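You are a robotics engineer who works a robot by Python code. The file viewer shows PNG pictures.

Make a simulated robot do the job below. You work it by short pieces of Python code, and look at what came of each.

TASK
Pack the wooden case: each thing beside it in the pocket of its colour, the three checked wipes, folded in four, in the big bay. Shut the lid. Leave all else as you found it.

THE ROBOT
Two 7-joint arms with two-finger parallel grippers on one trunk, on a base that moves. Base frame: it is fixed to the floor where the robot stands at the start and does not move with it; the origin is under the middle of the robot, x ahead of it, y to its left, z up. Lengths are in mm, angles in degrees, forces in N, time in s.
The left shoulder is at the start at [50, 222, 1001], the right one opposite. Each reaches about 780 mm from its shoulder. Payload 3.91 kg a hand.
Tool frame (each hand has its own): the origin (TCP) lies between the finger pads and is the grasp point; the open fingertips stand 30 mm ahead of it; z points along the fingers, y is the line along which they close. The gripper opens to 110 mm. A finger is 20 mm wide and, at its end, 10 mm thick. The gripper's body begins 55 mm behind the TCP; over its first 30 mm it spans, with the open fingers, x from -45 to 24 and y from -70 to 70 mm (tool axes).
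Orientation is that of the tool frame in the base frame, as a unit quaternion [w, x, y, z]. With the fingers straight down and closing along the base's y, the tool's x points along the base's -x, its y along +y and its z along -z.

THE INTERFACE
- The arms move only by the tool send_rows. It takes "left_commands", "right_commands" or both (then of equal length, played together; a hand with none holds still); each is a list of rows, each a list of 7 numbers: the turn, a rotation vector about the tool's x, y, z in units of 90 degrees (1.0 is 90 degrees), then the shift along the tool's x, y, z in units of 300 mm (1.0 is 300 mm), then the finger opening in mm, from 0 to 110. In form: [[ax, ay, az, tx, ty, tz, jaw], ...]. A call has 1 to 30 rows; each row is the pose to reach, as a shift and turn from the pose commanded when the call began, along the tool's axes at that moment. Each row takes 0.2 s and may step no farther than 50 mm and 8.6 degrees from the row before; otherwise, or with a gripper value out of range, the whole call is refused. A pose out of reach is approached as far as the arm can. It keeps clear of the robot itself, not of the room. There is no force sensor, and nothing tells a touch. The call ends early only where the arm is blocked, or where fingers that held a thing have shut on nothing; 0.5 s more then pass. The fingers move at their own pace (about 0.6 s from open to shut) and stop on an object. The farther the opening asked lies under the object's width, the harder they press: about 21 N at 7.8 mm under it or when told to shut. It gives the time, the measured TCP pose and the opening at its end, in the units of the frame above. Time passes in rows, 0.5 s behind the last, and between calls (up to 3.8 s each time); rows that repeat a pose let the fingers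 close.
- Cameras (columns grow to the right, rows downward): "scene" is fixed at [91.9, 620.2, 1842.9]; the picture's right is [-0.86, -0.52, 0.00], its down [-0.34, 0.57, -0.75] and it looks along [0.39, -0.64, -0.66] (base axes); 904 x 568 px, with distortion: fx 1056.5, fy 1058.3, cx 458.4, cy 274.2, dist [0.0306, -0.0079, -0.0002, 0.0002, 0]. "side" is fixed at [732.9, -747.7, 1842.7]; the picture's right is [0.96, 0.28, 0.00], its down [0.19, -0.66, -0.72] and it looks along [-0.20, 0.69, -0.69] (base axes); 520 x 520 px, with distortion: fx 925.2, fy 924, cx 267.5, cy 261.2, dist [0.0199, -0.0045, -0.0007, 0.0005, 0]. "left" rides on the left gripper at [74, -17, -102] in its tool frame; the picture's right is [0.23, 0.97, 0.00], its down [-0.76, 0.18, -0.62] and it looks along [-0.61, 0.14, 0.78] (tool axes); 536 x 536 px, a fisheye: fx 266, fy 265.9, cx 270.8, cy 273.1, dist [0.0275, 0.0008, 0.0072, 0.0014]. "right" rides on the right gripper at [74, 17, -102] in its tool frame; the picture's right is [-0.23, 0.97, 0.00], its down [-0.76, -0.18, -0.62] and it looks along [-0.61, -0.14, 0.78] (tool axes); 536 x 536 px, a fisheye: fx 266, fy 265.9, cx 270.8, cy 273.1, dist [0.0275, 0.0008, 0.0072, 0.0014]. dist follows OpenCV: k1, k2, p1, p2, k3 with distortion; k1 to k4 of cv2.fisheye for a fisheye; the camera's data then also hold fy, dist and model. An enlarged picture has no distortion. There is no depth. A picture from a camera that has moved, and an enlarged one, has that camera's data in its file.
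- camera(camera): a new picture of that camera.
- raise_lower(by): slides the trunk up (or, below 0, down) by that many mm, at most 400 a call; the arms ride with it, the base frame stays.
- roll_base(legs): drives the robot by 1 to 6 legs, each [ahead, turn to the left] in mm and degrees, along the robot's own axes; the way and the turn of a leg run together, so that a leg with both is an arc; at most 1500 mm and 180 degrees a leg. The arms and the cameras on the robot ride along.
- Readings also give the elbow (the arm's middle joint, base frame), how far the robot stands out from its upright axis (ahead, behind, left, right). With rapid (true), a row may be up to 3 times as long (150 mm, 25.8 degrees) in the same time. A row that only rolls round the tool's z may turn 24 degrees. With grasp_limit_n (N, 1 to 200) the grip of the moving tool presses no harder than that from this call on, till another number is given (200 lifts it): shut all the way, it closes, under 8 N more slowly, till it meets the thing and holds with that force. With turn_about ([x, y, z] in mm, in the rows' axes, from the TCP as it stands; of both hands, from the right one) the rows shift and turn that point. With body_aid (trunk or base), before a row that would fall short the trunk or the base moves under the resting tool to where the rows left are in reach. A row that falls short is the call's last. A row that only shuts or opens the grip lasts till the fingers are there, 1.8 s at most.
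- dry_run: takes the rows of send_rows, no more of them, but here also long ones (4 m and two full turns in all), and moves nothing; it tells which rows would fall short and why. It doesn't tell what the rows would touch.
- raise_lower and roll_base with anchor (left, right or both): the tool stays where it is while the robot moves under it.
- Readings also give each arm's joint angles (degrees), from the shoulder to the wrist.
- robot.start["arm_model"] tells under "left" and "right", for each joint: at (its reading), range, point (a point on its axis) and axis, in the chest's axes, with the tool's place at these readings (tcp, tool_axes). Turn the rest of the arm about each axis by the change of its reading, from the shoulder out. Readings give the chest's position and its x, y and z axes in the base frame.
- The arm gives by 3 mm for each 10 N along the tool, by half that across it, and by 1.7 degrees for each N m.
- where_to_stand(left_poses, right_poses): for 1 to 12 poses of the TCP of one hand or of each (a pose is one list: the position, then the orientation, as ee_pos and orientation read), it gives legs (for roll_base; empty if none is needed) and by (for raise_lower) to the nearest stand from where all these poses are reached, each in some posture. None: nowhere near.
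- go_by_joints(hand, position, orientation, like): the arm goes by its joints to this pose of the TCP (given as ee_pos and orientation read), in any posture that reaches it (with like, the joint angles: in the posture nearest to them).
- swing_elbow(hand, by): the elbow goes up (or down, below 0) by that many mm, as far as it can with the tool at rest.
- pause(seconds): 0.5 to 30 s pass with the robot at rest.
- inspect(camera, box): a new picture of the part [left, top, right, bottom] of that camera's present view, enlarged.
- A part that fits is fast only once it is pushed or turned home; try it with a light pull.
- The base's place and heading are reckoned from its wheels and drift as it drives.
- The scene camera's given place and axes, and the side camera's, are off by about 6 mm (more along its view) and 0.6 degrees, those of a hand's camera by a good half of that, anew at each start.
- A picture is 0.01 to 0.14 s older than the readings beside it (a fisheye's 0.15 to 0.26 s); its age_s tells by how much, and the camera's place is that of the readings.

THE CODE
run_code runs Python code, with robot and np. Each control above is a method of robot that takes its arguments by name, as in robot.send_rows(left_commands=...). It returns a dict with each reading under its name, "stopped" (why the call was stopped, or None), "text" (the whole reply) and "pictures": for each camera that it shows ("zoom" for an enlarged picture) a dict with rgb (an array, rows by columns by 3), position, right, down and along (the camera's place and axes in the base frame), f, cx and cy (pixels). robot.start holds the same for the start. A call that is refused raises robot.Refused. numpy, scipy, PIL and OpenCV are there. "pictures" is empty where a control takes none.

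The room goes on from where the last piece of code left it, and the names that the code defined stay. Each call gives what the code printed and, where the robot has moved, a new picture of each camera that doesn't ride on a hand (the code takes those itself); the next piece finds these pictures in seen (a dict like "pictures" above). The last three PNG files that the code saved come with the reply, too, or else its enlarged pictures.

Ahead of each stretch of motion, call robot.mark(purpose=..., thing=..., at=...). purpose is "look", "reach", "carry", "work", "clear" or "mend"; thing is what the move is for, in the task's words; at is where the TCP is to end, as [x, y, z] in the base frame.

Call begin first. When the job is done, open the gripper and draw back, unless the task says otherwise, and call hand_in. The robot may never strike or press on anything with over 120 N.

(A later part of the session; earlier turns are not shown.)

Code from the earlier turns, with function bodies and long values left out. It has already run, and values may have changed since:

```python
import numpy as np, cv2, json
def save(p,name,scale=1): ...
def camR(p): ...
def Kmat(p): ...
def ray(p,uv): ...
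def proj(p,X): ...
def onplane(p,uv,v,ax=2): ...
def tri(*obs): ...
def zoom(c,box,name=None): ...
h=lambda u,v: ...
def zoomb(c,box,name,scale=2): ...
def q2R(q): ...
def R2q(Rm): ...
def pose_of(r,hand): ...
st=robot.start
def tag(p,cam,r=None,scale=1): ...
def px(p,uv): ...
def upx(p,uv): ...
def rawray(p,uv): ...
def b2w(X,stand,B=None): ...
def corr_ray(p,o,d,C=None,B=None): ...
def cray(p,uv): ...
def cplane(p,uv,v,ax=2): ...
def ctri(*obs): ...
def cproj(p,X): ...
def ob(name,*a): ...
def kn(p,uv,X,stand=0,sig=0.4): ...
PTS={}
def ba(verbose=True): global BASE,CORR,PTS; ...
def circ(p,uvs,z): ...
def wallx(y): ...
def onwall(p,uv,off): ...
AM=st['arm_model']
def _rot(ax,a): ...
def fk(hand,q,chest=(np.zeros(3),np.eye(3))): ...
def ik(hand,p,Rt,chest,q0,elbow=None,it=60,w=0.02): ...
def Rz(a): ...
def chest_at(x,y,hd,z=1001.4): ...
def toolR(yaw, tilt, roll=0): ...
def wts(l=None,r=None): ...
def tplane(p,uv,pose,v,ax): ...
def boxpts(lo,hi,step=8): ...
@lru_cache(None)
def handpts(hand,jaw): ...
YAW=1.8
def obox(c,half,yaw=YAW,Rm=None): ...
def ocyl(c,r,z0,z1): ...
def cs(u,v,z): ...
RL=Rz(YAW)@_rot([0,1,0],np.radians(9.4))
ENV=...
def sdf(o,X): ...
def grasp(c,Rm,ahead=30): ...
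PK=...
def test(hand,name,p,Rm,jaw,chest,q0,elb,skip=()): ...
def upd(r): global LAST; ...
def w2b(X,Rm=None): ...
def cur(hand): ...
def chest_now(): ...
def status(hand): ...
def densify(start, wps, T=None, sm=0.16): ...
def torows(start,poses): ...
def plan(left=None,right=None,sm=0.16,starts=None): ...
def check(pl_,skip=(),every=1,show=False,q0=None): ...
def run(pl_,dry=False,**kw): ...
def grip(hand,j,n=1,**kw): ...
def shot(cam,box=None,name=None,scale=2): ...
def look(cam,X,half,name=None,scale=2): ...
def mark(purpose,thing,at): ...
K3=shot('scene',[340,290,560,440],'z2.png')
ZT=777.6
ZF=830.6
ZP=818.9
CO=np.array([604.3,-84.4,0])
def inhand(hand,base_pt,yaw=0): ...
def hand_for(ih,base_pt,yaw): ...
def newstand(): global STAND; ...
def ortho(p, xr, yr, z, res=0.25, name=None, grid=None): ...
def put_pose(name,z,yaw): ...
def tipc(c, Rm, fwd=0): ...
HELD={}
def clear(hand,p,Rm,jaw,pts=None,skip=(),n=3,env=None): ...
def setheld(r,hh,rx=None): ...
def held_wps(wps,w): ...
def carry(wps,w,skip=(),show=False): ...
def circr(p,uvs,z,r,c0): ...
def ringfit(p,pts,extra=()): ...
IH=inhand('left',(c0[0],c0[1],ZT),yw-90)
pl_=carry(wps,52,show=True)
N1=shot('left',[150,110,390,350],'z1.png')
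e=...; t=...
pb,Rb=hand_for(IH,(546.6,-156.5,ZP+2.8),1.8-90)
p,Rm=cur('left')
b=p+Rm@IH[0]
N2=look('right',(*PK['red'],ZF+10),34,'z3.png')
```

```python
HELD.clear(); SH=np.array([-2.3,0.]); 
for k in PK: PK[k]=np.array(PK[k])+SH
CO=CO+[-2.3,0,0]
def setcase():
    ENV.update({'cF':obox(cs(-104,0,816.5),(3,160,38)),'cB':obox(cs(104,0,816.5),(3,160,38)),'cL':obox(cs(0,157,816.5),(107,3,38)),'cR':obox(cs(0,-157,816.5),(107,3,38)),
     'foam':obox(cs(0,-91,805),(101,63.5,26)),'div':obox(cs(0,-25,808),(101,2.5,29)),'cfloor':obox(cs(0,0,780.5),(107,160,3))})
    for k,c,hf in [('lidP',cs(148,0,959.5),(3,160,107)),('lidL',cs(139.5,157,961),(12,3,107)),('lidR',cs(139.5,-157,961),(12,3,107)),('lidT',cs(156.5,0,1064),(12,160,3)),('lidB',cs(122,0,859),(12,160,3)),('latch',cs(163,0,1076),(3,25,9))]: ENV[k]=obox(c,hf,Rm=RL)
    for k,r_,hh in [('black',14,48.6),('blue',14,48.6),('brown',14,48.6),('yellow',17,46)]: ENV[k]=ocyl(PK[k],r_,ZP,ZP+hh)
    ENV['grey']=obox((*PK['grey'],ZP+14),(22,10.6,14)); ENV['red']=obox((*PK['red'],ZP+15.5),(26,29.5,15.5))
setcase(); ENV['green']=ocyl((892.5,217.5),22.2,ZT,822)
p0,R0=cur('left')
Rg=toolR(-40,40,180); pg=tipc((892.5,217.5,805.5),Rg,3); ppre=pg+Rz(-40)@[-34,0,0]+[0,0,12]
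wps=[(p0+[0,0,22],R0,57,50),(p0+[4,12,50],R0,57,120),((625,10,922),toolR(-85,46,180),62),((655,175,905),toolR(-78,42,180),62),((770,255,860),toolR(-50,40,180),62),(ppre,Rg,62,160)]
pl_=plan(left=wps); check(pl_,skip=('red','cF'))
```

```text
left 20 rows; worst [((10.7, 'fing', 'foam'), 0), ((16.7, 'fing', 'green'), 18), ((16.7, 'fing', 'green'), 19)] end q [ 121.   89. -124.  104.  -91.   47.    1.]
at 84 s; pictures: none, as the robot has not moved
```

```python
mark('reach','green cup',pg)
run(pl_)
O1=look('left',(892.5,217.5,805),70,'z1.png')
O5=shot('scene',[340,290,560,440],'z2.png',1)
```

```text
left err [ 2.1 -0.5  1.8] deg [ 0.3  0.1 -0.2]
left p [856.1 249.3 842.3] tip [870.8 237.  819.2] z [ 0.49 -0.41 -0.77] y [-0.65 -0.76 -0.  ] grip 60.8 q [115.6, 88.8, -118.5, 103.3, -90.7, 47.4, 0.7] elb [528.0, 502.0, 1003.0] chest [234.6, 67.0, 1001.4] t 88.1
at 88 s; pictures: scene, side, z1.png, z2.png
```

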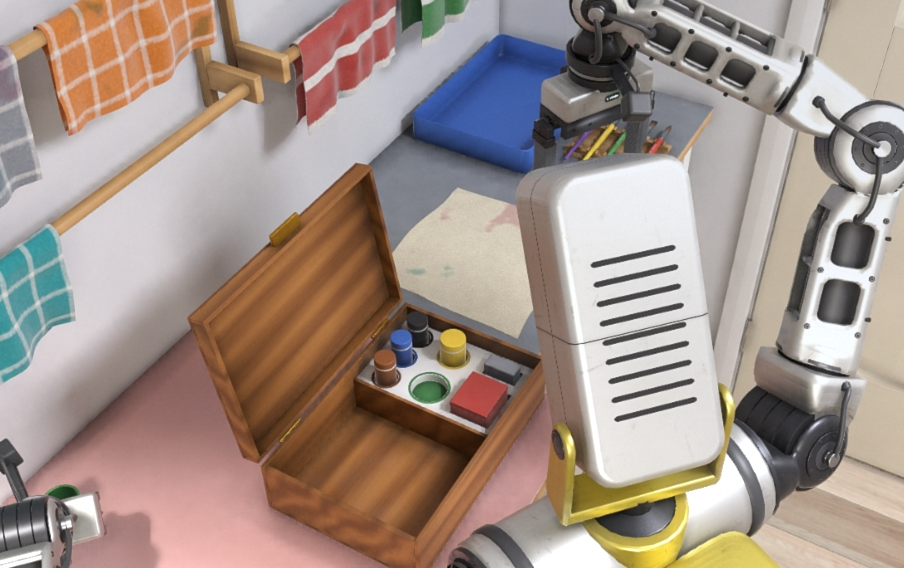

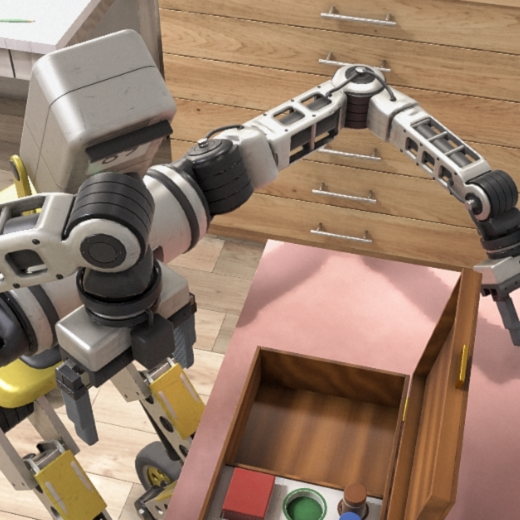

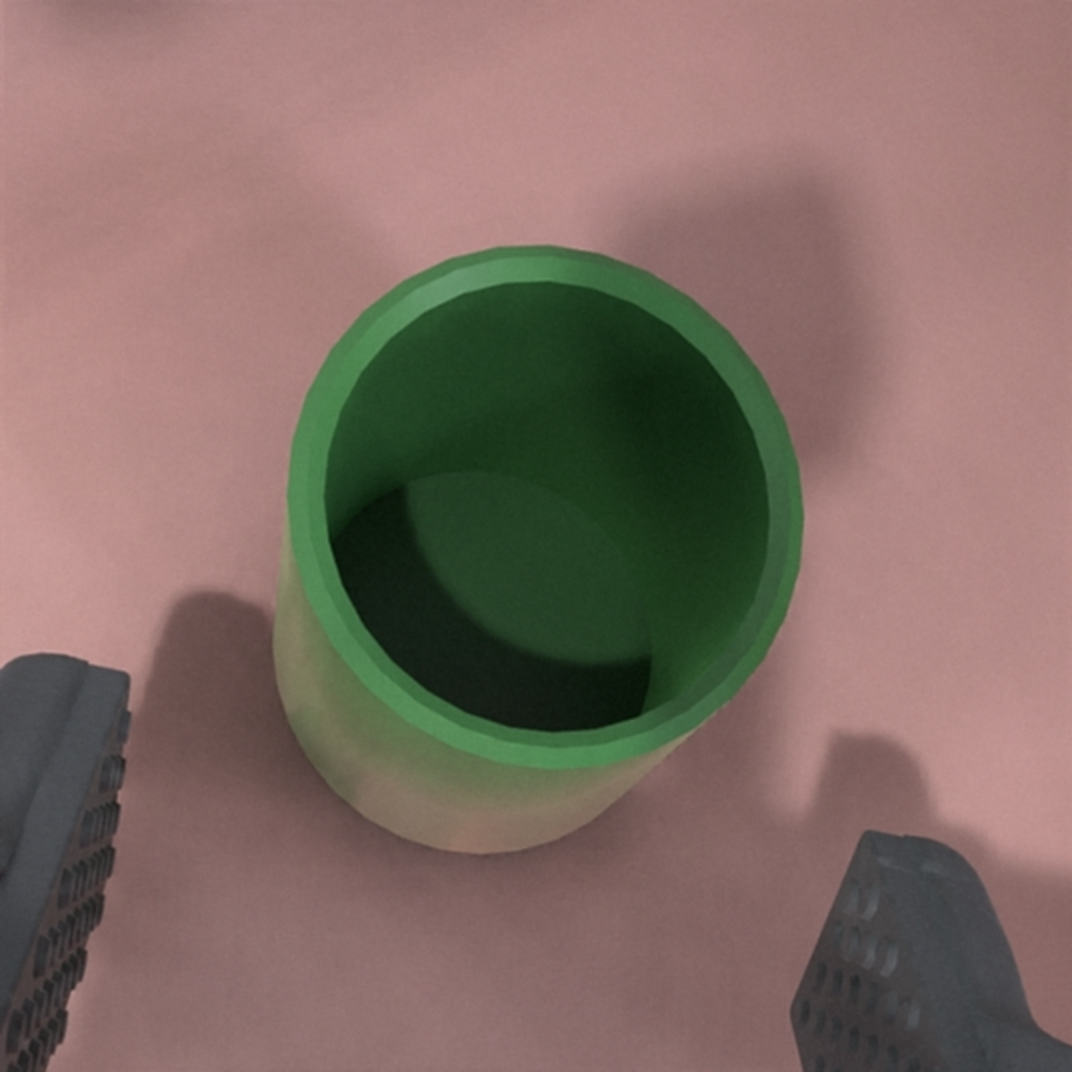

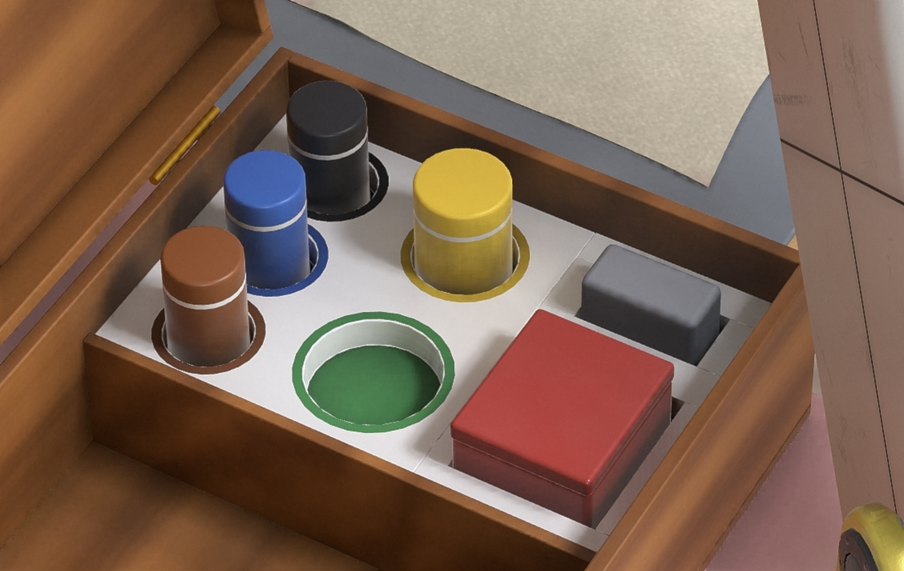

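```python
print('green pocket',cplane(O5,(373.5,372),ZF),PK['green'],cplane(K3,(735,739),ZF))
cb=circr(O1,[(274,660),(310,760),(390,830),(475,854),(560,838),(620,800)],ZT+.5,22.1,(892,217)); print(cb)
for z in (819,821,823): print(z,circ(O1,[(287,490),(360,315),(535,245),(715,320),(804,520),(730,700),(560,769),(380,700)],z))
c0=cb[0]; pg=tipc((c0[0],c0[1],805.5),Rg,3)
run(plan(left=[(pg,Rg,60,70)],sm=0.1))
grip('left',0,grasp_limit_n=8)
O4=shot('left',[170,130,370,330],'z1.png')
```

```text
green pocket [ 613.91 -143.71  830.6 ] [ 613.64 -143.4 ] [ 616.39 -143.66  830.6 ]
(array([894.47, 217.47]), array([ 0.1,  0. , -0.1,  0. , -0. ,  0.2]))
819 (array([895.3, 216.6]), np.float64(45.2), array([-0. ,  0. ,  0. , -0.1,  0. ,  0. , -0. , -0. ]))
821 (array([894.8, 217.3]), np.float64(44.6), array([-0. ,  0. ,  0. , -0.1,  0. ,  0. , -0. , -0. ]))
823 (array([894.4, 218. ]), np.float64(43.9), array([-0. ,  0. ,  0. , -0.1,  0. ,  0. , -0. , -0. ]))
left err [-0.1 -0.2  0.4] deg [-0.2 -0.2  0.1]
left p [881.9 227.7 828.9] tip [896.8 215.3 806. ] z [ 0.5  -0.41 -0.76] y [-0.64 -0.77  0.  ] grip 60.8 q [111.8, 81.6, -119.5, 97.7, -89.6, 41.6, 2.4] elb [557.0, 482.0, 1015.0] chest [234.7, 67.0, 1001.4] t 89.2
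left p [881.9 227.8 828.9] tip [896.8 215.5 806. ] z [ 0.5  -0.41 -0.76] y [-0.64 -0.77 -0.  ] grip 42.7 q [111.8, 81.7, -119.5, 97.7, -89.6, 41.5, 2.4] elb [557.0, 482.0, 1015.0] chest [234.6, 67.0, 1001.4] t 90.8
at 91 s; pictures: scene, side, z1.png
```

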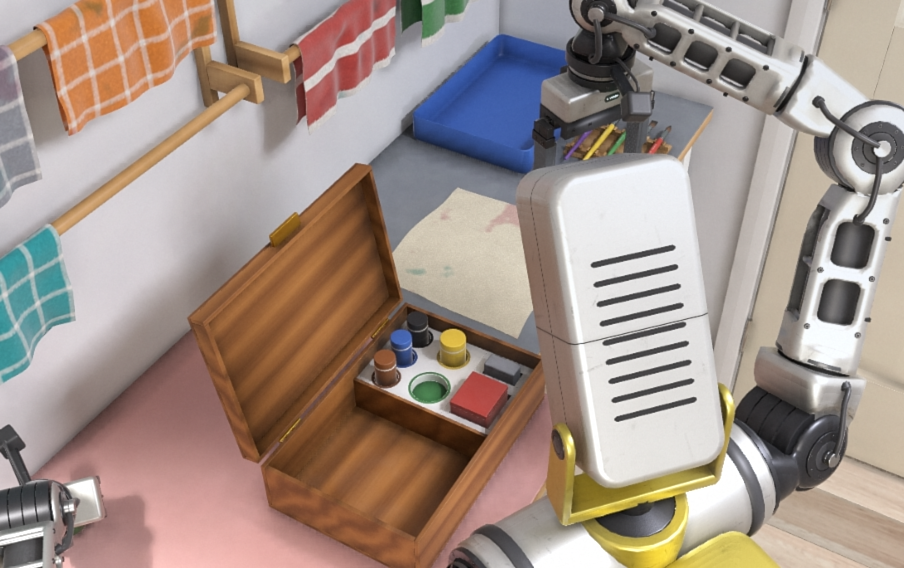

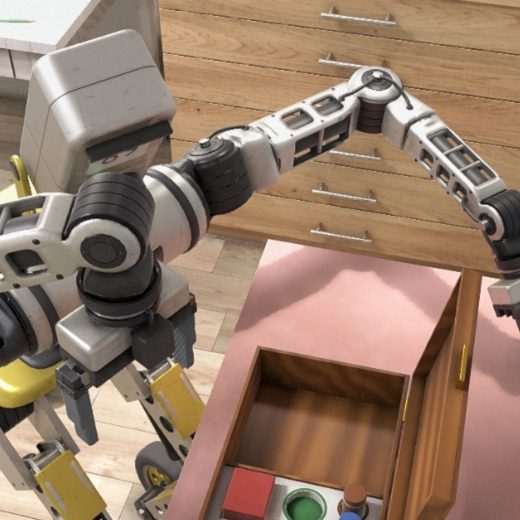

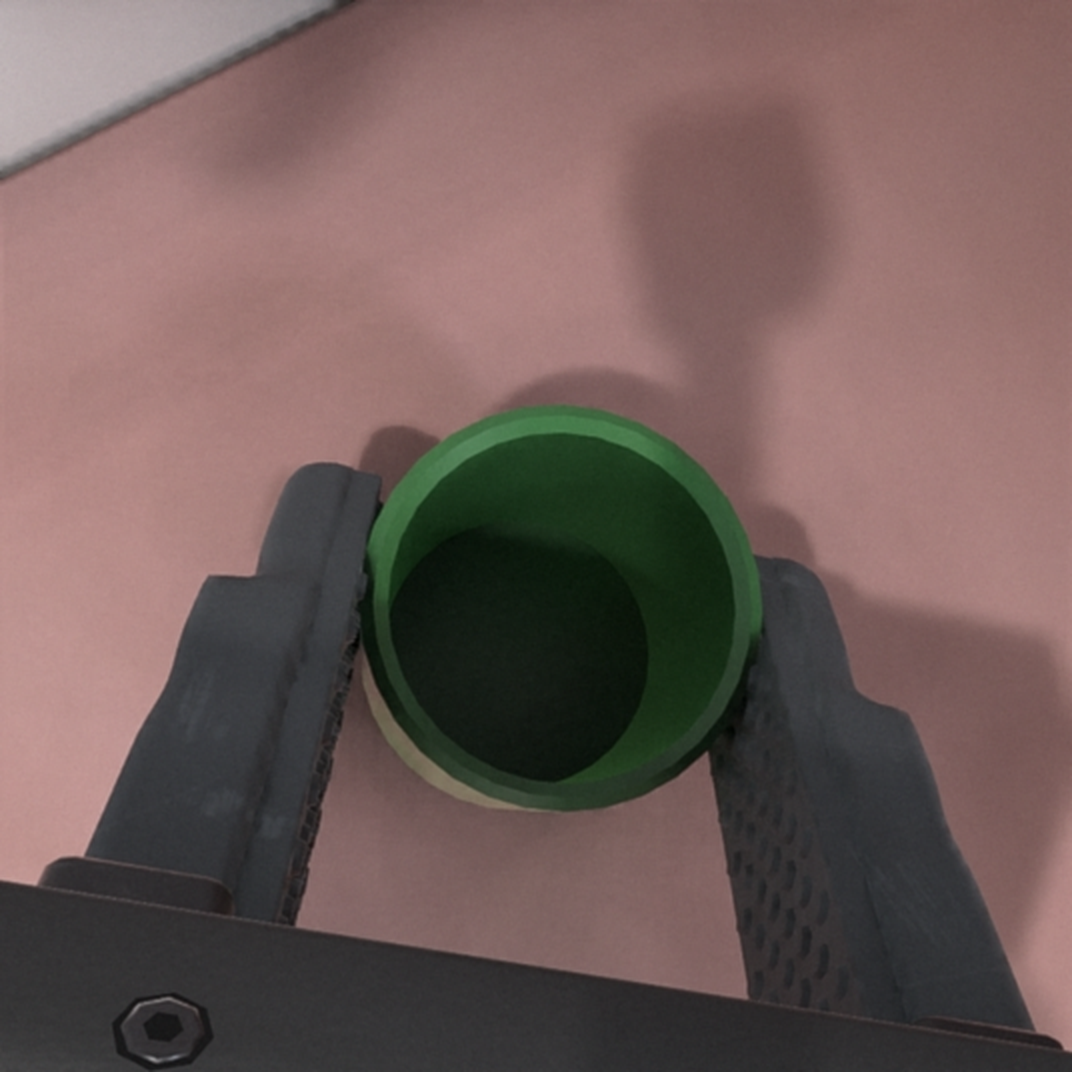

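```python
ct=circ(O4,[(362,600),(420,455),(560,404),(705,465),(763,610),(700,760),(560,812),(420,755)],822); cb=circ(O4,[(392,610),(430,553),(480,528),(600,553),(648,655),(615,745),(570,776)],ZT+3); print(ct,cb)
c0=ct[0]
IH=inhand('left',(c0[0],c0[1],ZT),-40); setheld(22,44); del ENV['green']
OFF=np.array([-0.5,-1.7])
pa,Ra=hand_for(IH,(*(PK['green']+OFF),ZF+5),-58)
p0,R0=cur('left')
wps=[(p0+[-12,6,10],R0,0,70),((790,235,865),toolR(-50,40,180),0,190),((665,175,925),toolR(-80,40,180),0),((628,10,932),toolR(-76,40,180),0),(pa+[0,8,45],Ra,0),(pa,Ra,0,70)]
pl_=carry(wps,42.7)
```

```text
(array([894.1, 218.3]), np.float64(44.9), array([-0.4,  0.2, -0.1,  0.1, -0.1, -0. , -0.1,  0.3])) (array([893.8, 218.6]), np.float64(37.8), array([ 0. ,  0.1, -0.1,  0.1, -0. ,  0.1, -0.1]))
left 21 rows; worst [((11.3, 'held', 'div'), 18), ((11.7, 'held', 'div'), 19), ((11.7, 'held', 'div'), 20)] end q [ 117.   23. -110.  122. -115.   56.   80.]
at 91 s; pictures: none, as the robot has not moved
```

```python
mark('carry','green cup',put_pose('green',ZP,-58)[0])
run(pl_)
p,Rm=cur('left'); b=p+Rm@IH[0]; print('base',b,PK['green'])
N1=shot('left',[160,110,380,330],'z1.png'); N2=look('right',(*PK['green'],ZF+10),30,'z2.png')
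```

```text
left err [-1.3  0.4 -0.2] deg [ 0.2 -0.1 -0.3]
left p [ 603.1 -131.9  886.7] tip [ 613.4 -148.2  863.7] z [ 0.34 -0.54 -0.77] y [-0.85 -0.53 -0.  ] grip 42.7 q [117.9, 23.0, -110.5, 122.1, -114.3, 55.3, 79.8] elb [646.0, 225.0, 1126.0] chest [234.5, 66.9, 1000.7] t 95.3
base [ 611.79 -144.56  835.36] [ 613.64 -143.4 ]
at 95 s; pictures: scene, side, z1.png, z2.png
```

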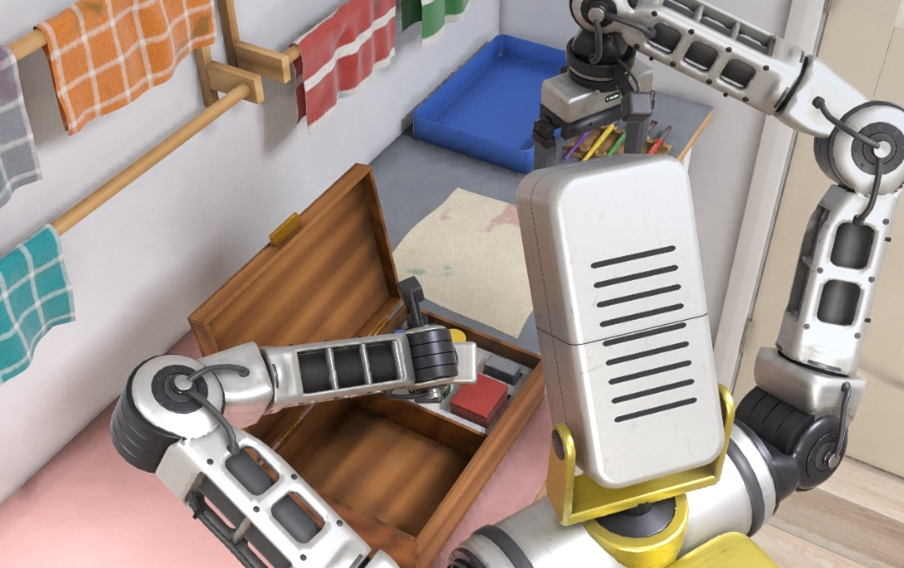

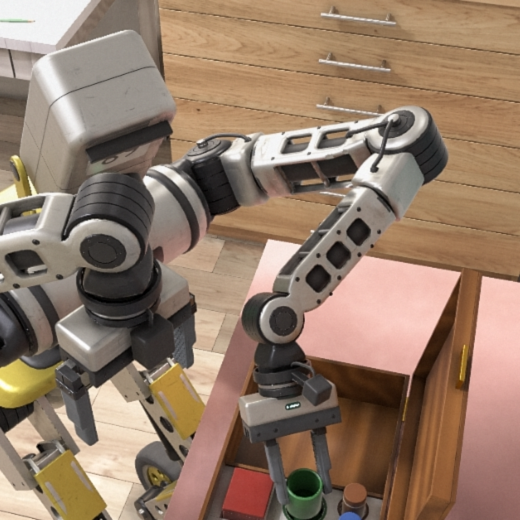

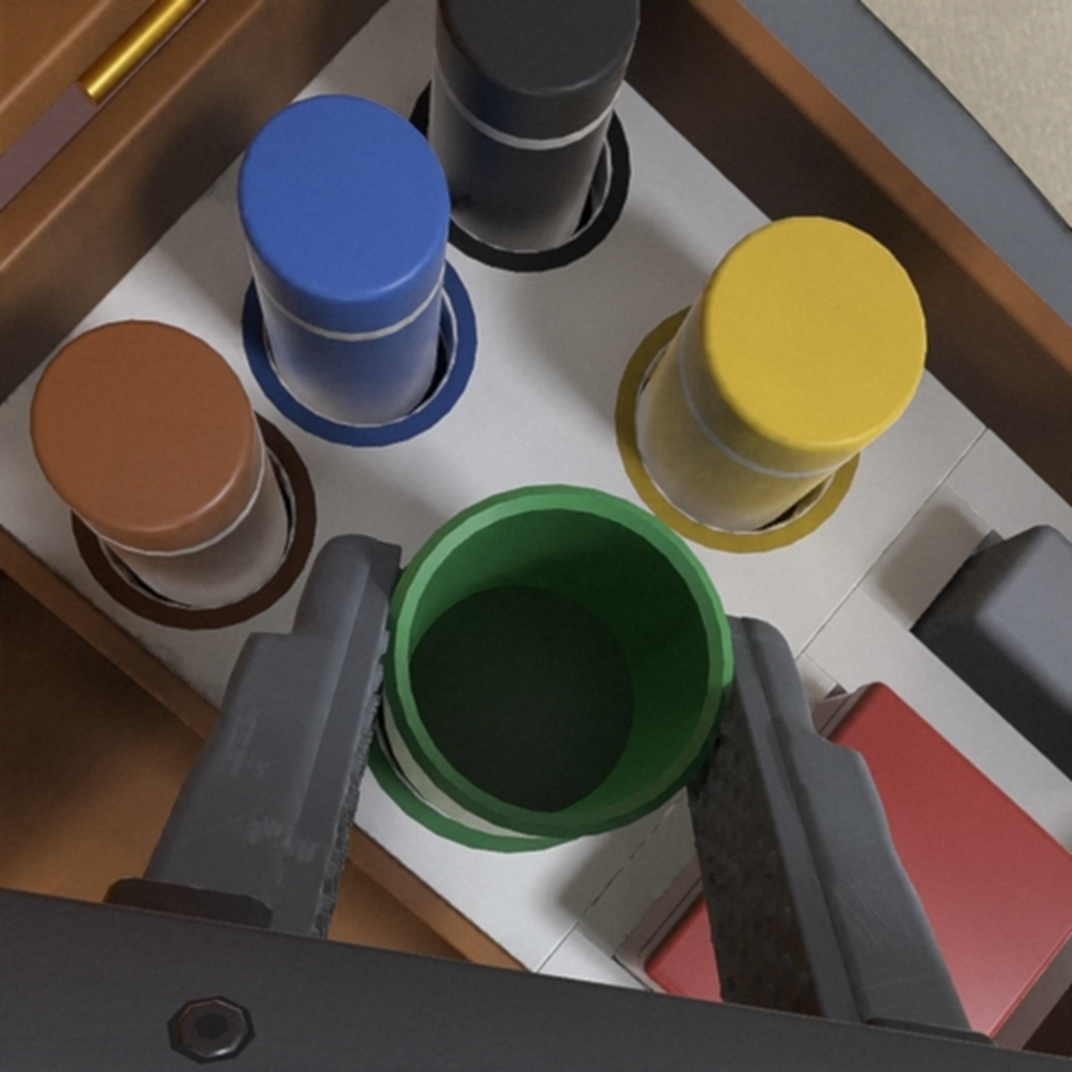

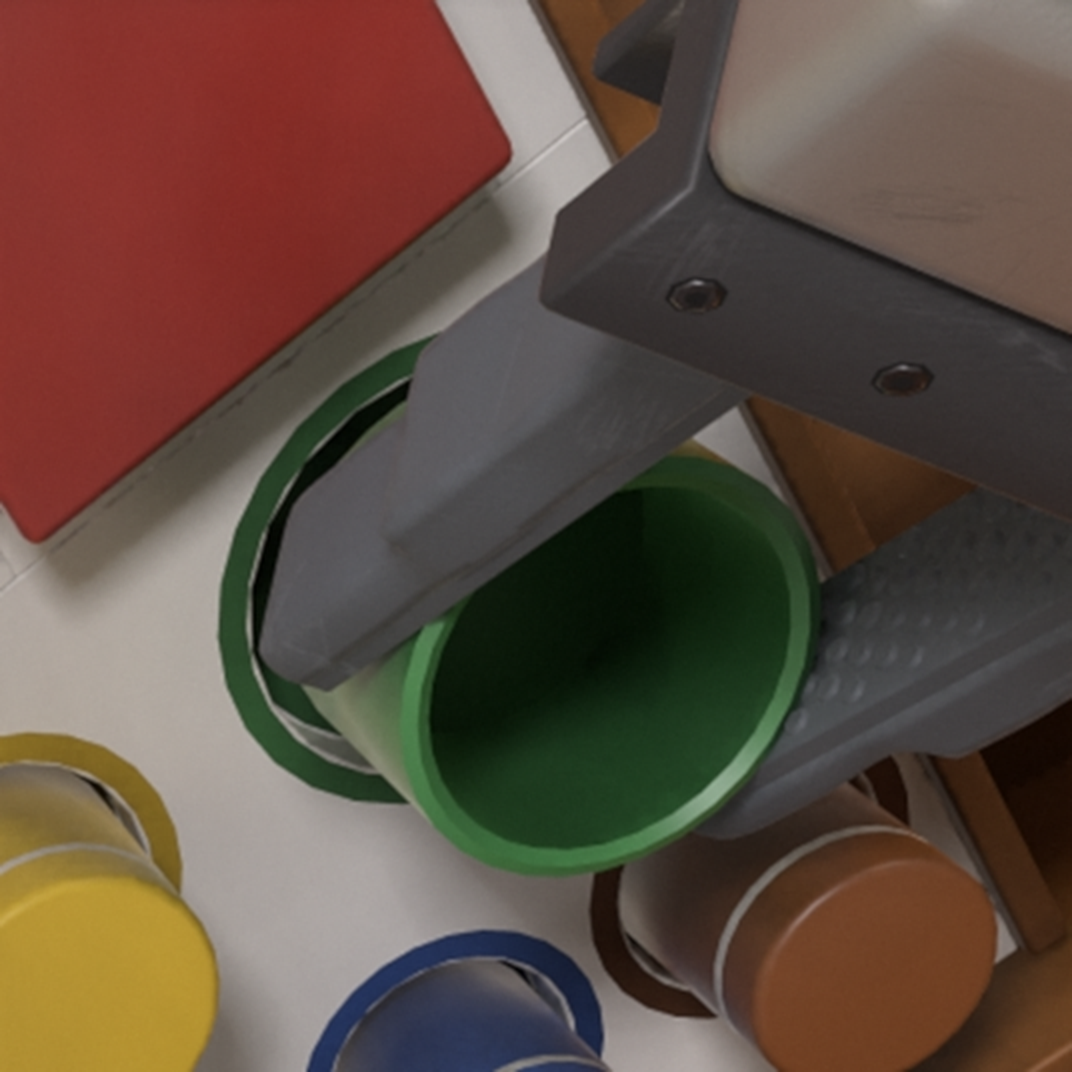

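```python
t,e=ringfit(N1,{'green':[(369,762),(420,822),(500,852),(560,845)],'brown':[(72,520),(110,595),(200,630),(285,595),(316,515),(290,440)],'blue':[(243,330),(280,412),(365,447),(445,415),(477,335)],'black':[(470,256),(530,272),(605,238),(631,170)],'yellow':[(680,312),(615,420),(660,520),(750,552),(835,510)]}); print(t,e)
cb=circ(N1,[(409,680),(450,608),(520,586),(600,618),(634,695),(605,773),(560,808)],b[2]+3); print(cb,b)
tgt=PK['green']-t[:2]-(cb[0]-b[:2])*0.5; print(tgt)
if np.linalg.norm(tgt-b[:2])<3:
    pb,Rb=hand_for(IH,(*tgt,ZP+1.5),-58)
    run(plan(left=[(pb+[0,0,14],Rb,0,12),(pb,Rb,0,30)],sm=0.08))
    p,Rm=cur('left'); b=p+Rm@IH[0]; print(b)
    if b[2]<ZP+3.5: grip('left',50)
    N3=shot('left',[160,110,380,330],'z1.png')
```

```text
[ 0.39  1.92 -0.07] [-0.3 -0.3 -0.3 -0.3  0.5  0.3 -0.  -0.1 -0.2  0.2  0.1  0.2  0.1  0.   0.2 -0.   0.1  0.2  0.3 -0.1  0.1  0.2  0.1  0.3]
(array([ 611.7, -144.4]), np.float64(37.3), array([-0.1,  0.1, -0.1,  0.1,  0.1, -0.3,  0.3])) [ 611.79 -144.56  835.36]
[ 613.29 -145.4 ]
left err [0.1 0.3 0.6] deg [-0.4  0.1  0.1]
left p [ 604.7 -132.3  872.3] tip [ 615.1 -148.8  849.5] z [ 0.34 -0.55 -0.76] y [-0.84 -0.54  0.  ] grip 42.7 q [115.6, 22.9, -111.4, 122.4, -118.5, 55.2, 82.4] elb [651.0, 223.0, 1116.0] chest [234.6, 67.0, 1000.7] t 96.5
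[ 613.35 -145.47  821.08]
left p [ 604.8 -132.3  872.2] tip [ 615.2 -148.8  849.4] z [ 0.34 -0.55 -0.76] y [-0.84 -0.54  0.01] grip 49.7 q [115.5, 22.9, -111.4, 122.4, -118.5, 55.2, 82.4] elb [651.0, 222.0, 1115.0] chest [234.6, 67.0, 1000.8] t 97.0
at 97 s; pictures: scene, side, z1.png
```

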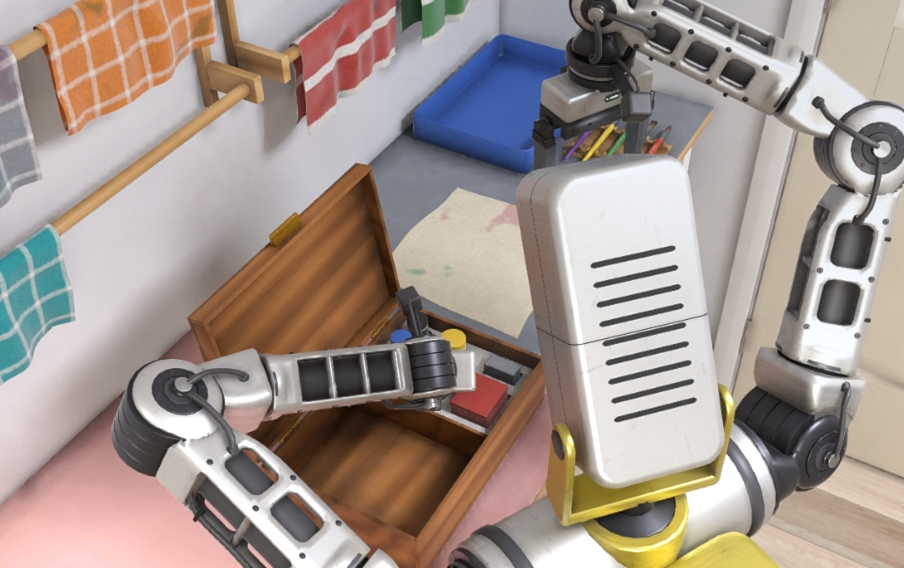

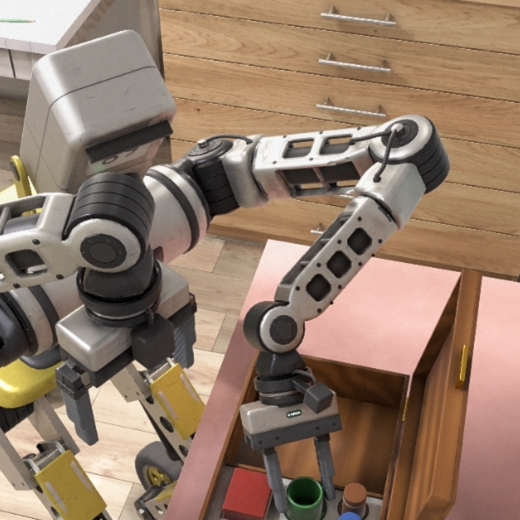

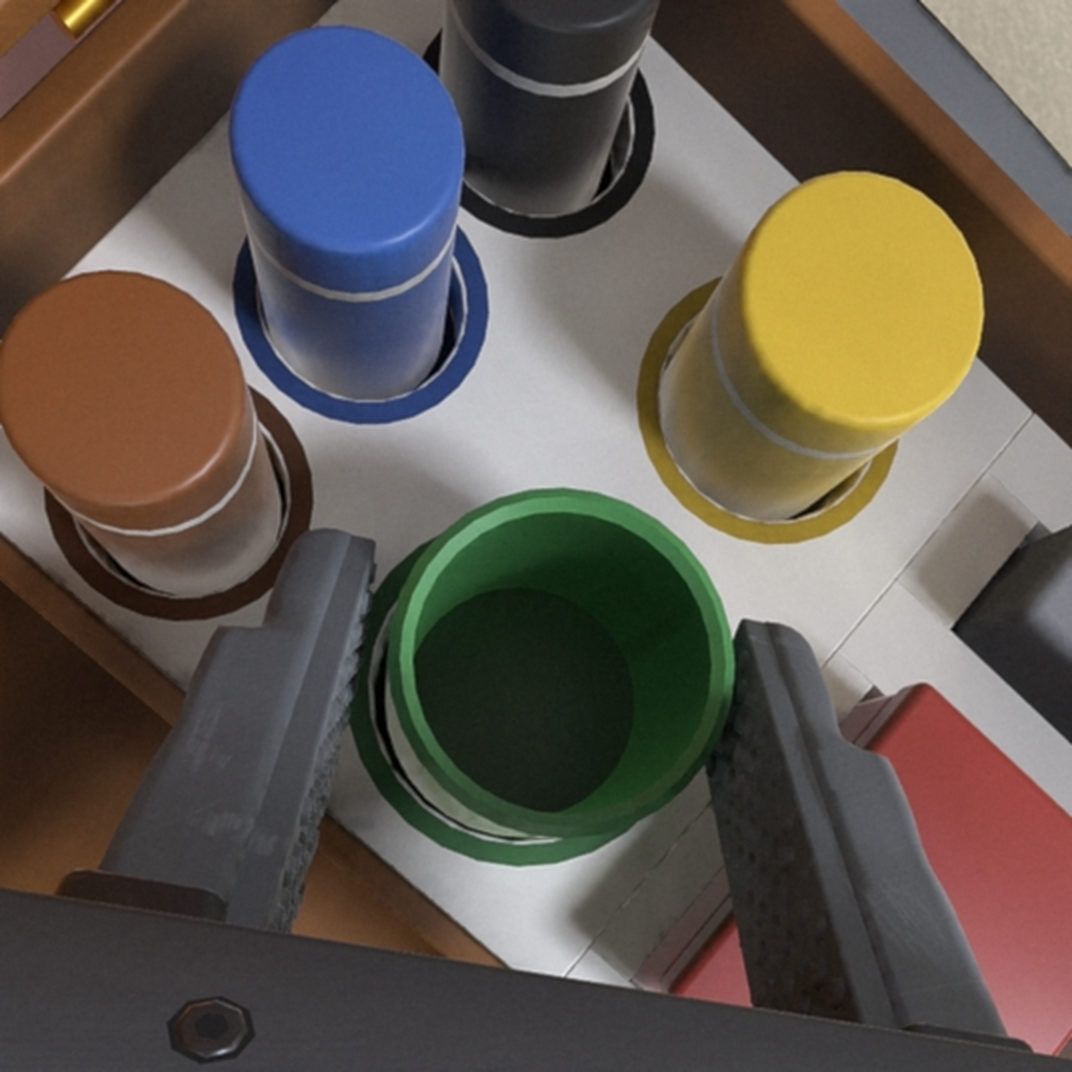

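```python
HELD.clear(); ENV['green']=ocyl(PK['green'],22,ZP,ZP+44); ENV.pop('rhand',None)
ROB=(234.6,67.0,-25.8)
def railpt(y,z): return np.array([915.5-0.0315*y,y,z])
def railR(hand,tilt,lean=0):
    # closing across the rail, camera outward; lean>0: wrist moves outward along the rail
    s=1 if hand=='left' else -1
    return toolR(YAW,tilt,0)@_rot([1,0,0],np.radians(s*lean))@Rz(s*90)
for hnd in ('left','right'): print(hnd,railR(hnd,25,15).round(2).T)
for nm,(ya,yb,z) in {'grey':(110,305,1340),'orange':(-158,32,1340),'teal':(126,322,1140)}.items():
  for tilt in (10,20,30):
    a,b_=railR('left',tilt),railR('right',tilt)
    print(nm,tilt,wts([w2b(railpt(yb,z)-27*a[:,2],a)],[w2b(railpt(ya,z)-27*b_[:,2],b_)]))
```

```text
left [[ 0.08  0.97 -0.23]
 [ 0.91  0.03  0.42]
 [ 0.42 -0.25 -0.88]]
right [[ 0.14 -0.96 -0.23]
 [-0.91 -0.03 -0.42]
 [ 0.4   0.27 -0.88]]
grey 10 legs: None
by: None
grey 20 legs: None
by: None
grey 30 legs: None
by: None
orange 10 legs: None
by: None
orange 20 legs: None
by: None
orange 30 legs: None
by: None
teal 10 (628, 710, -40.8, 200.0, [[0.0, 84.3], [753.7, 0.0], [0.0, -99.3]])
teal 20 legs: None
by: None
teal 30 (528, 675, -40.8, 200.0, [[0.0, -90.0], [-675.0, 0.0], [0.0, 75.0]])
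at 97 s; pictures: scene, side
```

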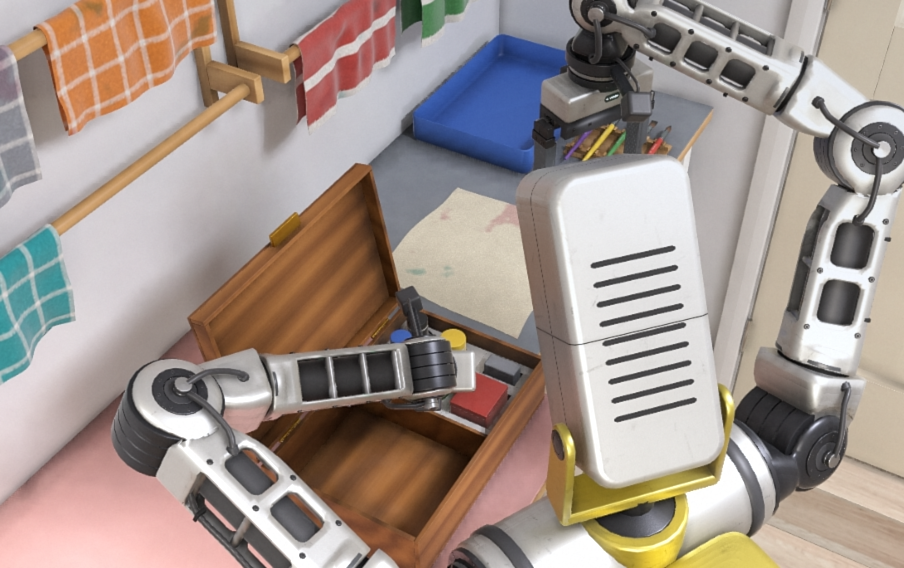

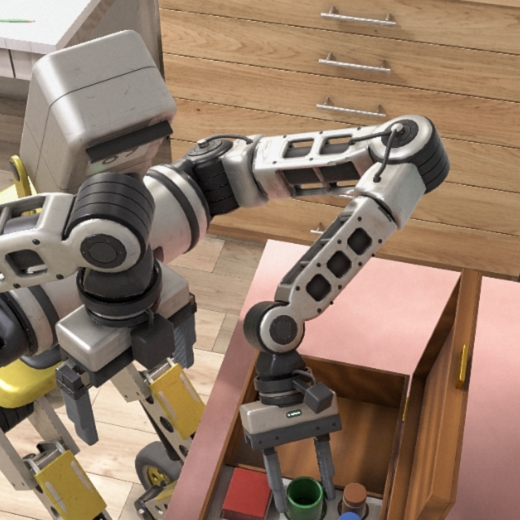

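```python
for zz in (1000,1240,1440):
  for yy in (-60,60,200):
    out=[]
    for xx in (960,1000,1040,1080,1120):
        a=toolR(0,90,90); b_=toolR(0,90,-90)
        o=wts([(np.array([xx,yy+150,zz]),a)],[(np.array([xx,yy-150,zz]),b_)])
        out.append(o[:4] if isinstance(o,tuple) else None)
    print(zz,yy,out)
```

```text
1000 -60 [(235, 67, -10.8, 0.0), None, None, None, None]
1000 60 [(235, 67, 4.2, 0.0), (235, 67, 4.2, 0.0), None, None, None]
1000 200 [(235, 67, 4.2, 0.0), (528, 675, -25.8, 0.0), (528, 675, -25.8, 0.0), None, None]
1240 -60 [(235, 67, 4.2, 200.0), None, None, None, None]
1240 60 [(235, 67, 4.2, 200.0), (235, 67, 4.2, 200.0), None, None, None]
1240 200 [(235, 67, 4.2, 200.0), (528, 675, -25.8, 200.0), (528, 675, -25.8, 200.0), None, None]
1440 -60 [None, None, None, None, None]
1440 60 [None, None, None, None, None]
1440 200 [None, None, None, None, None]
at 97 s; pictures: scene, side
```

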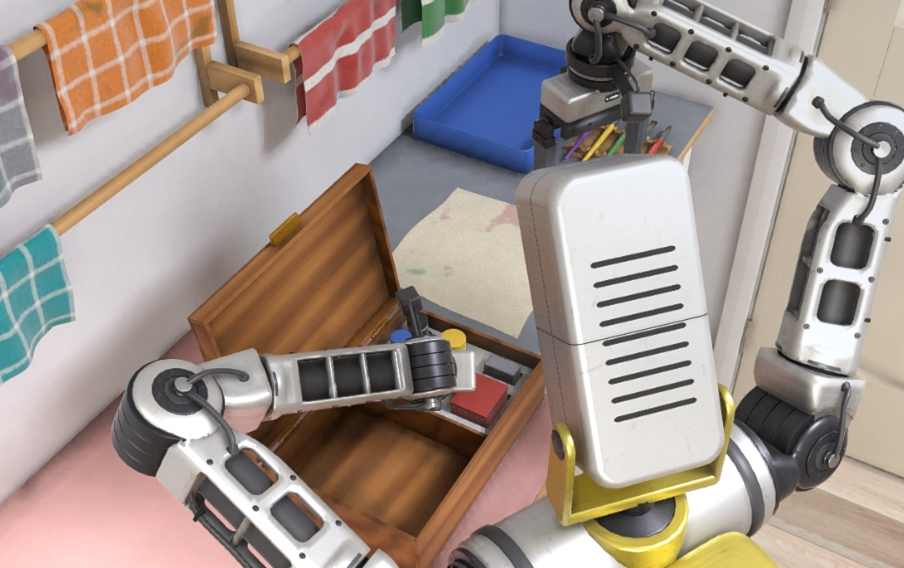

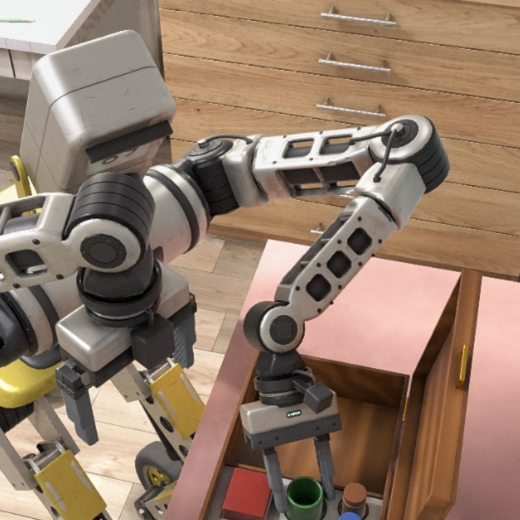

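```python
def best(hand,p,Rm,ch,jaw=30,skip=(),q0=None,full=False):
    s=1 if hand=='left' else -1; sh=fk(hand,st[hand+'_joint angles'],ch)[2][1]; out=[]
    for dz in (-200,-50,100,250):
      for j7 in ((-90,90) if q0 is None else (q0[6],)):
        el=sh+ch[1]@[150,s*230,dz]
        q,e,pts=ik(hand,p,Rm,ch,[100,40,-90,70,-60,60,j7] if q0 is None else q0,el,it=50)
        Rg_=AM[hand]['Rg']; mg=np.minimum(q-Rg_[:,0],Rg_[:,1]-q).min()
        if q[5]>0: out.append((e>1,-min(mg,25),e,q,pts))
    out.sort(key=lambda a:(a[0],a[1] if not a[0] else a[2])); _,mg,e,q,pts=out[0]
    if full: return q,e,pts
    return 'e%.0f m%.0f d%.0f'%(e,-mg,np.linalg.norm(pts[5]-pts[1])),q.round(0),pts[3].round(0),clear(hand,p,Rm,jaw,pts,skip,n=1)
SK=('railU','orange','greyw','teal')
for nm,(ya,yb,z,stands) in {'grey':(110,305,1340,[(340,90,0),(340,90,12)]),'orange':(-158,32,1340,[(340,90,0),(340,90,-15)]),'teal':(126,322,1140,[(340,90,0),(340,90,12)])}.items():
  for sd in stands:
    ch=chest_at(*sd,1240)
    for tilt,lean in ((22,0),(22,20),(30,15)):
        a,b_=railR('left',tilt,lean),railR('right',tilt,lean)
        print(nm,sd,tilt,lean,'L',*best('left',railpt(yb,z)-27*a[:,2],a,ch,skip=SK if z>1200 else ('railL','orange','greyw','teal')))
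        print('                     R',*best('right',railpt(ya,z)-27*b_[:,2],b_,ch,skip=SK if z>1200 else ('railL','orange','greyw','teal')))
```

```text
grey (340, 90, 0) 22 0 L e0 m25 d529 [ 139.   25. -120.   59.  -61.   88.  119.] [ 580.  420. 1443.] [(44.7, 'fing', 'brk4')]
                     R e0 m7 d585 [125. -16. -92.  17. -81. 100. 122.] [ 621.  -31. 1399.] [(50.0, 'fing', 'wall')]
grey (340, 90, 0) 22 20 L e0 m23 d528 [124.  36. -90.  60. -68.  92. 117.] [ 600.  472. 1379.] [(31.9, 'fing', 'brk4')]
                     R e0 m25 d558 [123.   4. -91.  44. -66.  85. 129.] [ 640. -134. 1403.] [(45.9, 'body', 'wall')]
grey (340, 90, 0) 30 15 L e0 m25 d499 [124.  40. -89.  71. -76.  87. 123.] [ 589.  489. 1374.] [(35.4, 'fing', 'brk4')]
                     R e0 m25 d537 [124.   7. -90.  56. -76.  81. 136.] [ 637. -151. 1406.] [(49.9, 'fing', 'wall')]
grey (340, 90, 12) 22 0 L e0 m23 d568 [ 133.    3. -124.   37.  -48.   88.  107.] [ 564.  365. 1435.] [(44.7, 'fing', 'brk4')]
                     R e0 m22 d546 [ 134.    9. -112.   51.  -64.   93.  138.] [ 654.  -98. 1442.] [(50.0, 'fing', 'wall')]
grey (340, 90, 12) 22 20 L e0 m25 d567 [ 130.   12. -120.   38.  -36.   84.  100.] [ 561.  409. 1421.] [(31.9, 'fing', 'brk4')]
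                     R e0 m25 d518 [124.  24. -90.  64. -72.  87. 140.] [ 683. -171. 1396.] [(45.9, 'body', 'wall')]
grey (340, 90, 12) 30 15 L e0 m25 d538 [122.  21. -92.  55. -70.  82. 114.] [ 560.  454. 1392.] [(35.4, 'fing', 'brk4')]
                     R e0 m25 d497 [125.  25. -89.  72. -82.  86. 146.] [ 681. -177. 1398.] [(49.9, 'fing', 'wall')]
orange (340, 90, 0) 22 0 L e32 m8 d582 [125. -15. -91.  22. -81.  99. 131.] [ 622.  218. 1401.] [(50.0, 'fing', 'wall')]
                     R e0 m23 d542 [ 138.   25. -124.   53.  -58.   88.  109.] [ 583. -244. 1438.] [(44.1, 'fing', 'brk3')]
orange (340, 90, 0) 22 20 L e0 m19 d571 [123.  -4. -91.  35. -68.  85. 132.] [ 637.  270. 1401.] [(45.9, 'body', 'wall')]
                     R e0 m21 d550 [123.  35. -92.  49. -66.  94. 105.] [ 605. -285. 1379.] [(31.3, 'fing', 'brk3')]
orange (340, 90, 0) 30 15 L e0 m22 d553 [124.  -1. -90.  47. -78.  82. 139.] [ 637.  286. 1406.] [(49.9, 'fing', 'wall')]
                     R e0 m25 d519 [124.  41. -90.  64. -74.  87. 111.] [ 589. -311. 1372.] [(34.7, 'fing', 'brk3')]
orange (340, 90, -15) 22 0 L e0 m16 d556 [ 129.    6. -102.   45.  -76.   99.  143.] [ 675.  241. 1424.] [(50.0, 'fing', 'wall')]
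                     R e4 m4 d587 [121.  -8. -93.   6. -79.  98.  89.] [ 588. -145. 1392.] [(44.1, 'fing', 'brk3')]
orange (340, 90, -15) 22 20 L e0 m25 d520 [ 137.   19. -116.   63.  -53.   75.  142.] [ 661.  318. 1445.] [(45.9, 'body', 'wall')]
                     R e13 m0 d586 [119.  -3. -94.   2. -58. 100.  83.] [ 590. -171. 1383.] [(31.3, 'fing', 'brk3')]
orange (340, 90, -15) 30 15 L e0 m23 d503 [ 138.   19. -114.   70.  -65.   74.  149.] [ 657.  320. 1449.] [(49.9, 'fing', 'wall')]
                     R e0 m25 d568 [121.  13. -93.  37. -64.  84.  98.] [ 563. -251. 1390.] [(34.7, 'fing', 'brk3')]
teal (340, 90, 0) 22 0 L e0 m25 d446 [ 118.   43. -111.   89.  -86.   73.  137.] [ 599.  500. 1342.] [(12.0, 'drum', 'brk4')]
                     R e0 m22 d519 [ 115.   -1. -111.   63.  -77.   72.  150.] [ 662. -111. 1360.] [(14.6, 'drum', 'railU')]
teal (340, 90, 0) 22 20 L e0 m25 d453 [ 79.  49. -57.  87. -95.  85. 123.] [ 597.  525. 1213.] [(-0.3, 'drum', 'brk4')]
                     R e0 m25 d491 [  91.   13.  -74.   74. -100.   77.  145.] [ 684. -183. 1252.] [(9.7, 'drum', 'railU')]
teal (340, 90, 0) 30 15 L e0 m25 d421 [  77.   51.  -56.   96. -104.   82.  128.] [ 587.  533. 1206.] [(19.1, 'fing', 'brk2')]
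                     R e0 m22 d471 [  76.    6.  -53.   81. -130.   93.  143.] [ 681. -150. 1179.] [(37.5, 'body', 'railU')]
teal (340, 90, 12) 22 0 L e0 m25 d492 [ 111.   24. -105.   74.  -83.   72.  130.] [ 579.  472. 1337.] [(12.0, 'drum', 'brk4')]
                     R e0 m15 d474 [  91.   19.  -73.   80. -113.  100.  156.] [ 733. -134. 1253.] [(14.6, 'drum', 'railU')]
teal (340, 90, 12) 22 20 L e0 m25 d498 [ 89.  30. -69.  72. -91.  80. 116.] [ 575.  505. 1240.] [(-0.3, 'drum', 'brk4')]
                     R e0 m20 d444 [  88.   31.  -70.   89. -104.   82.  152.] [ 722. -198. 1236.] [(9.7, 'drum', 'railU')]
teal (340, 90, 12) 30 15 L e0 m25 d467 [  87.   34.  -69.   82. -101.   76.  123.] [ 564.  517. 1232.] [(19.1, 'fing', 'brk2')]
                     R e0 m15 d424 [  70.   21.  -46.   95. -131.  100.  148.] [ 719. -152. 1156.] [(37.5, 'body', 'railU')]
at 97 s; pictures: none, as the robot has not moved
```

```python
p0,R0=cur('left')
wps=[(p0-R0[:,2]*14+[0,0,24],R0,50,100),(p0+[-12,30,85],toolR(-48,34,180),44)]
pl_=plan(left=wps); check(pl_,skip=('green',))
mark('clear','green cup',wps[-1][0]); run(pl_)
mark('reach','grey checked wipe',railpt(305,1365))
r=upd(robot.raise_lower(by=238)); print(r['text'])
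Q1=shot('side',[0,200,330,520],'z1.png'); Q2=shot('right',None,'r.png'); Q3=shot('scene',[340,290,560,440],'z2.png',1)
```

```text
left 6 rows; worst [((9.8, 'fing', 'red'), 0), ((17.7, 'fing', 'brown'), 1), ((39.6, 'fing', 'brown'), 2)] end q [ 128.   25. -103.  121.  -92.   66.   78.]
left err [-0.  -0.3  0.3] deg [ 0.1 -0.3 -0.3]
left p [ 592.8 -102.6  957.5] tip [ 604.1 -115.1  932.7] z [ 0.38 -0.42 -0.83] y [-0.75 -0.67 -0.  ] grip 45.5 q [128.0, 24.5, -103.1, 120.6, -92.1, 66.3, 77.3] elb [623.0, 244.0, 1168.9] chest [234.6, 67.0, 1001.1] t 98.5
STOPPED: the arm was blocked (the scanner: something stands in the trunk's way); the commanded pose is now the measured one
time: 103.0
left_ee_pos: [594.7, -99.5, 1177.2]
left_orientation: [0.116, 0.874, -0.388, 0.269]
left_grip_width: 45.5
left_joint angles: [128.5, 24.5, -103.5, 120.6, -91.8, 65.9, 77.3]
left_elbow: [621.0, 244.0, 1390.0]
right_ee_pos: [473.3, -258.1, 1395.3]
right_orientation: [0.0, 0.222, 0.975, 0.001]
right_grip_width: 110.0
right_joint angles: [163.0, 27.8, -128.5, 79.0, -32.4, 108.9, -141.4]
right_elbow: [211.0, -307.0, 1476.0]
trunk travel left (down, up): [-463.0, 19.0]
robot x, y, heading: [233.6, 67.1, -25.9]
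stands out: [430.0, 290.0, 390.0, 420.0]
chest position: [234.6, 67.0, 1220.6]
chest axes: [[0.9006, -0.4347, 0.0], [0.4347, 0.9006, 0.0], [0.0, 0.0, 1.0]]
stopped: the arm was blocked (the scanner: something stands in the trunk's way); the commanded pose is now the measured one
at 103 s; pictures: scene, side, z1.png, r.png, z2.png
```

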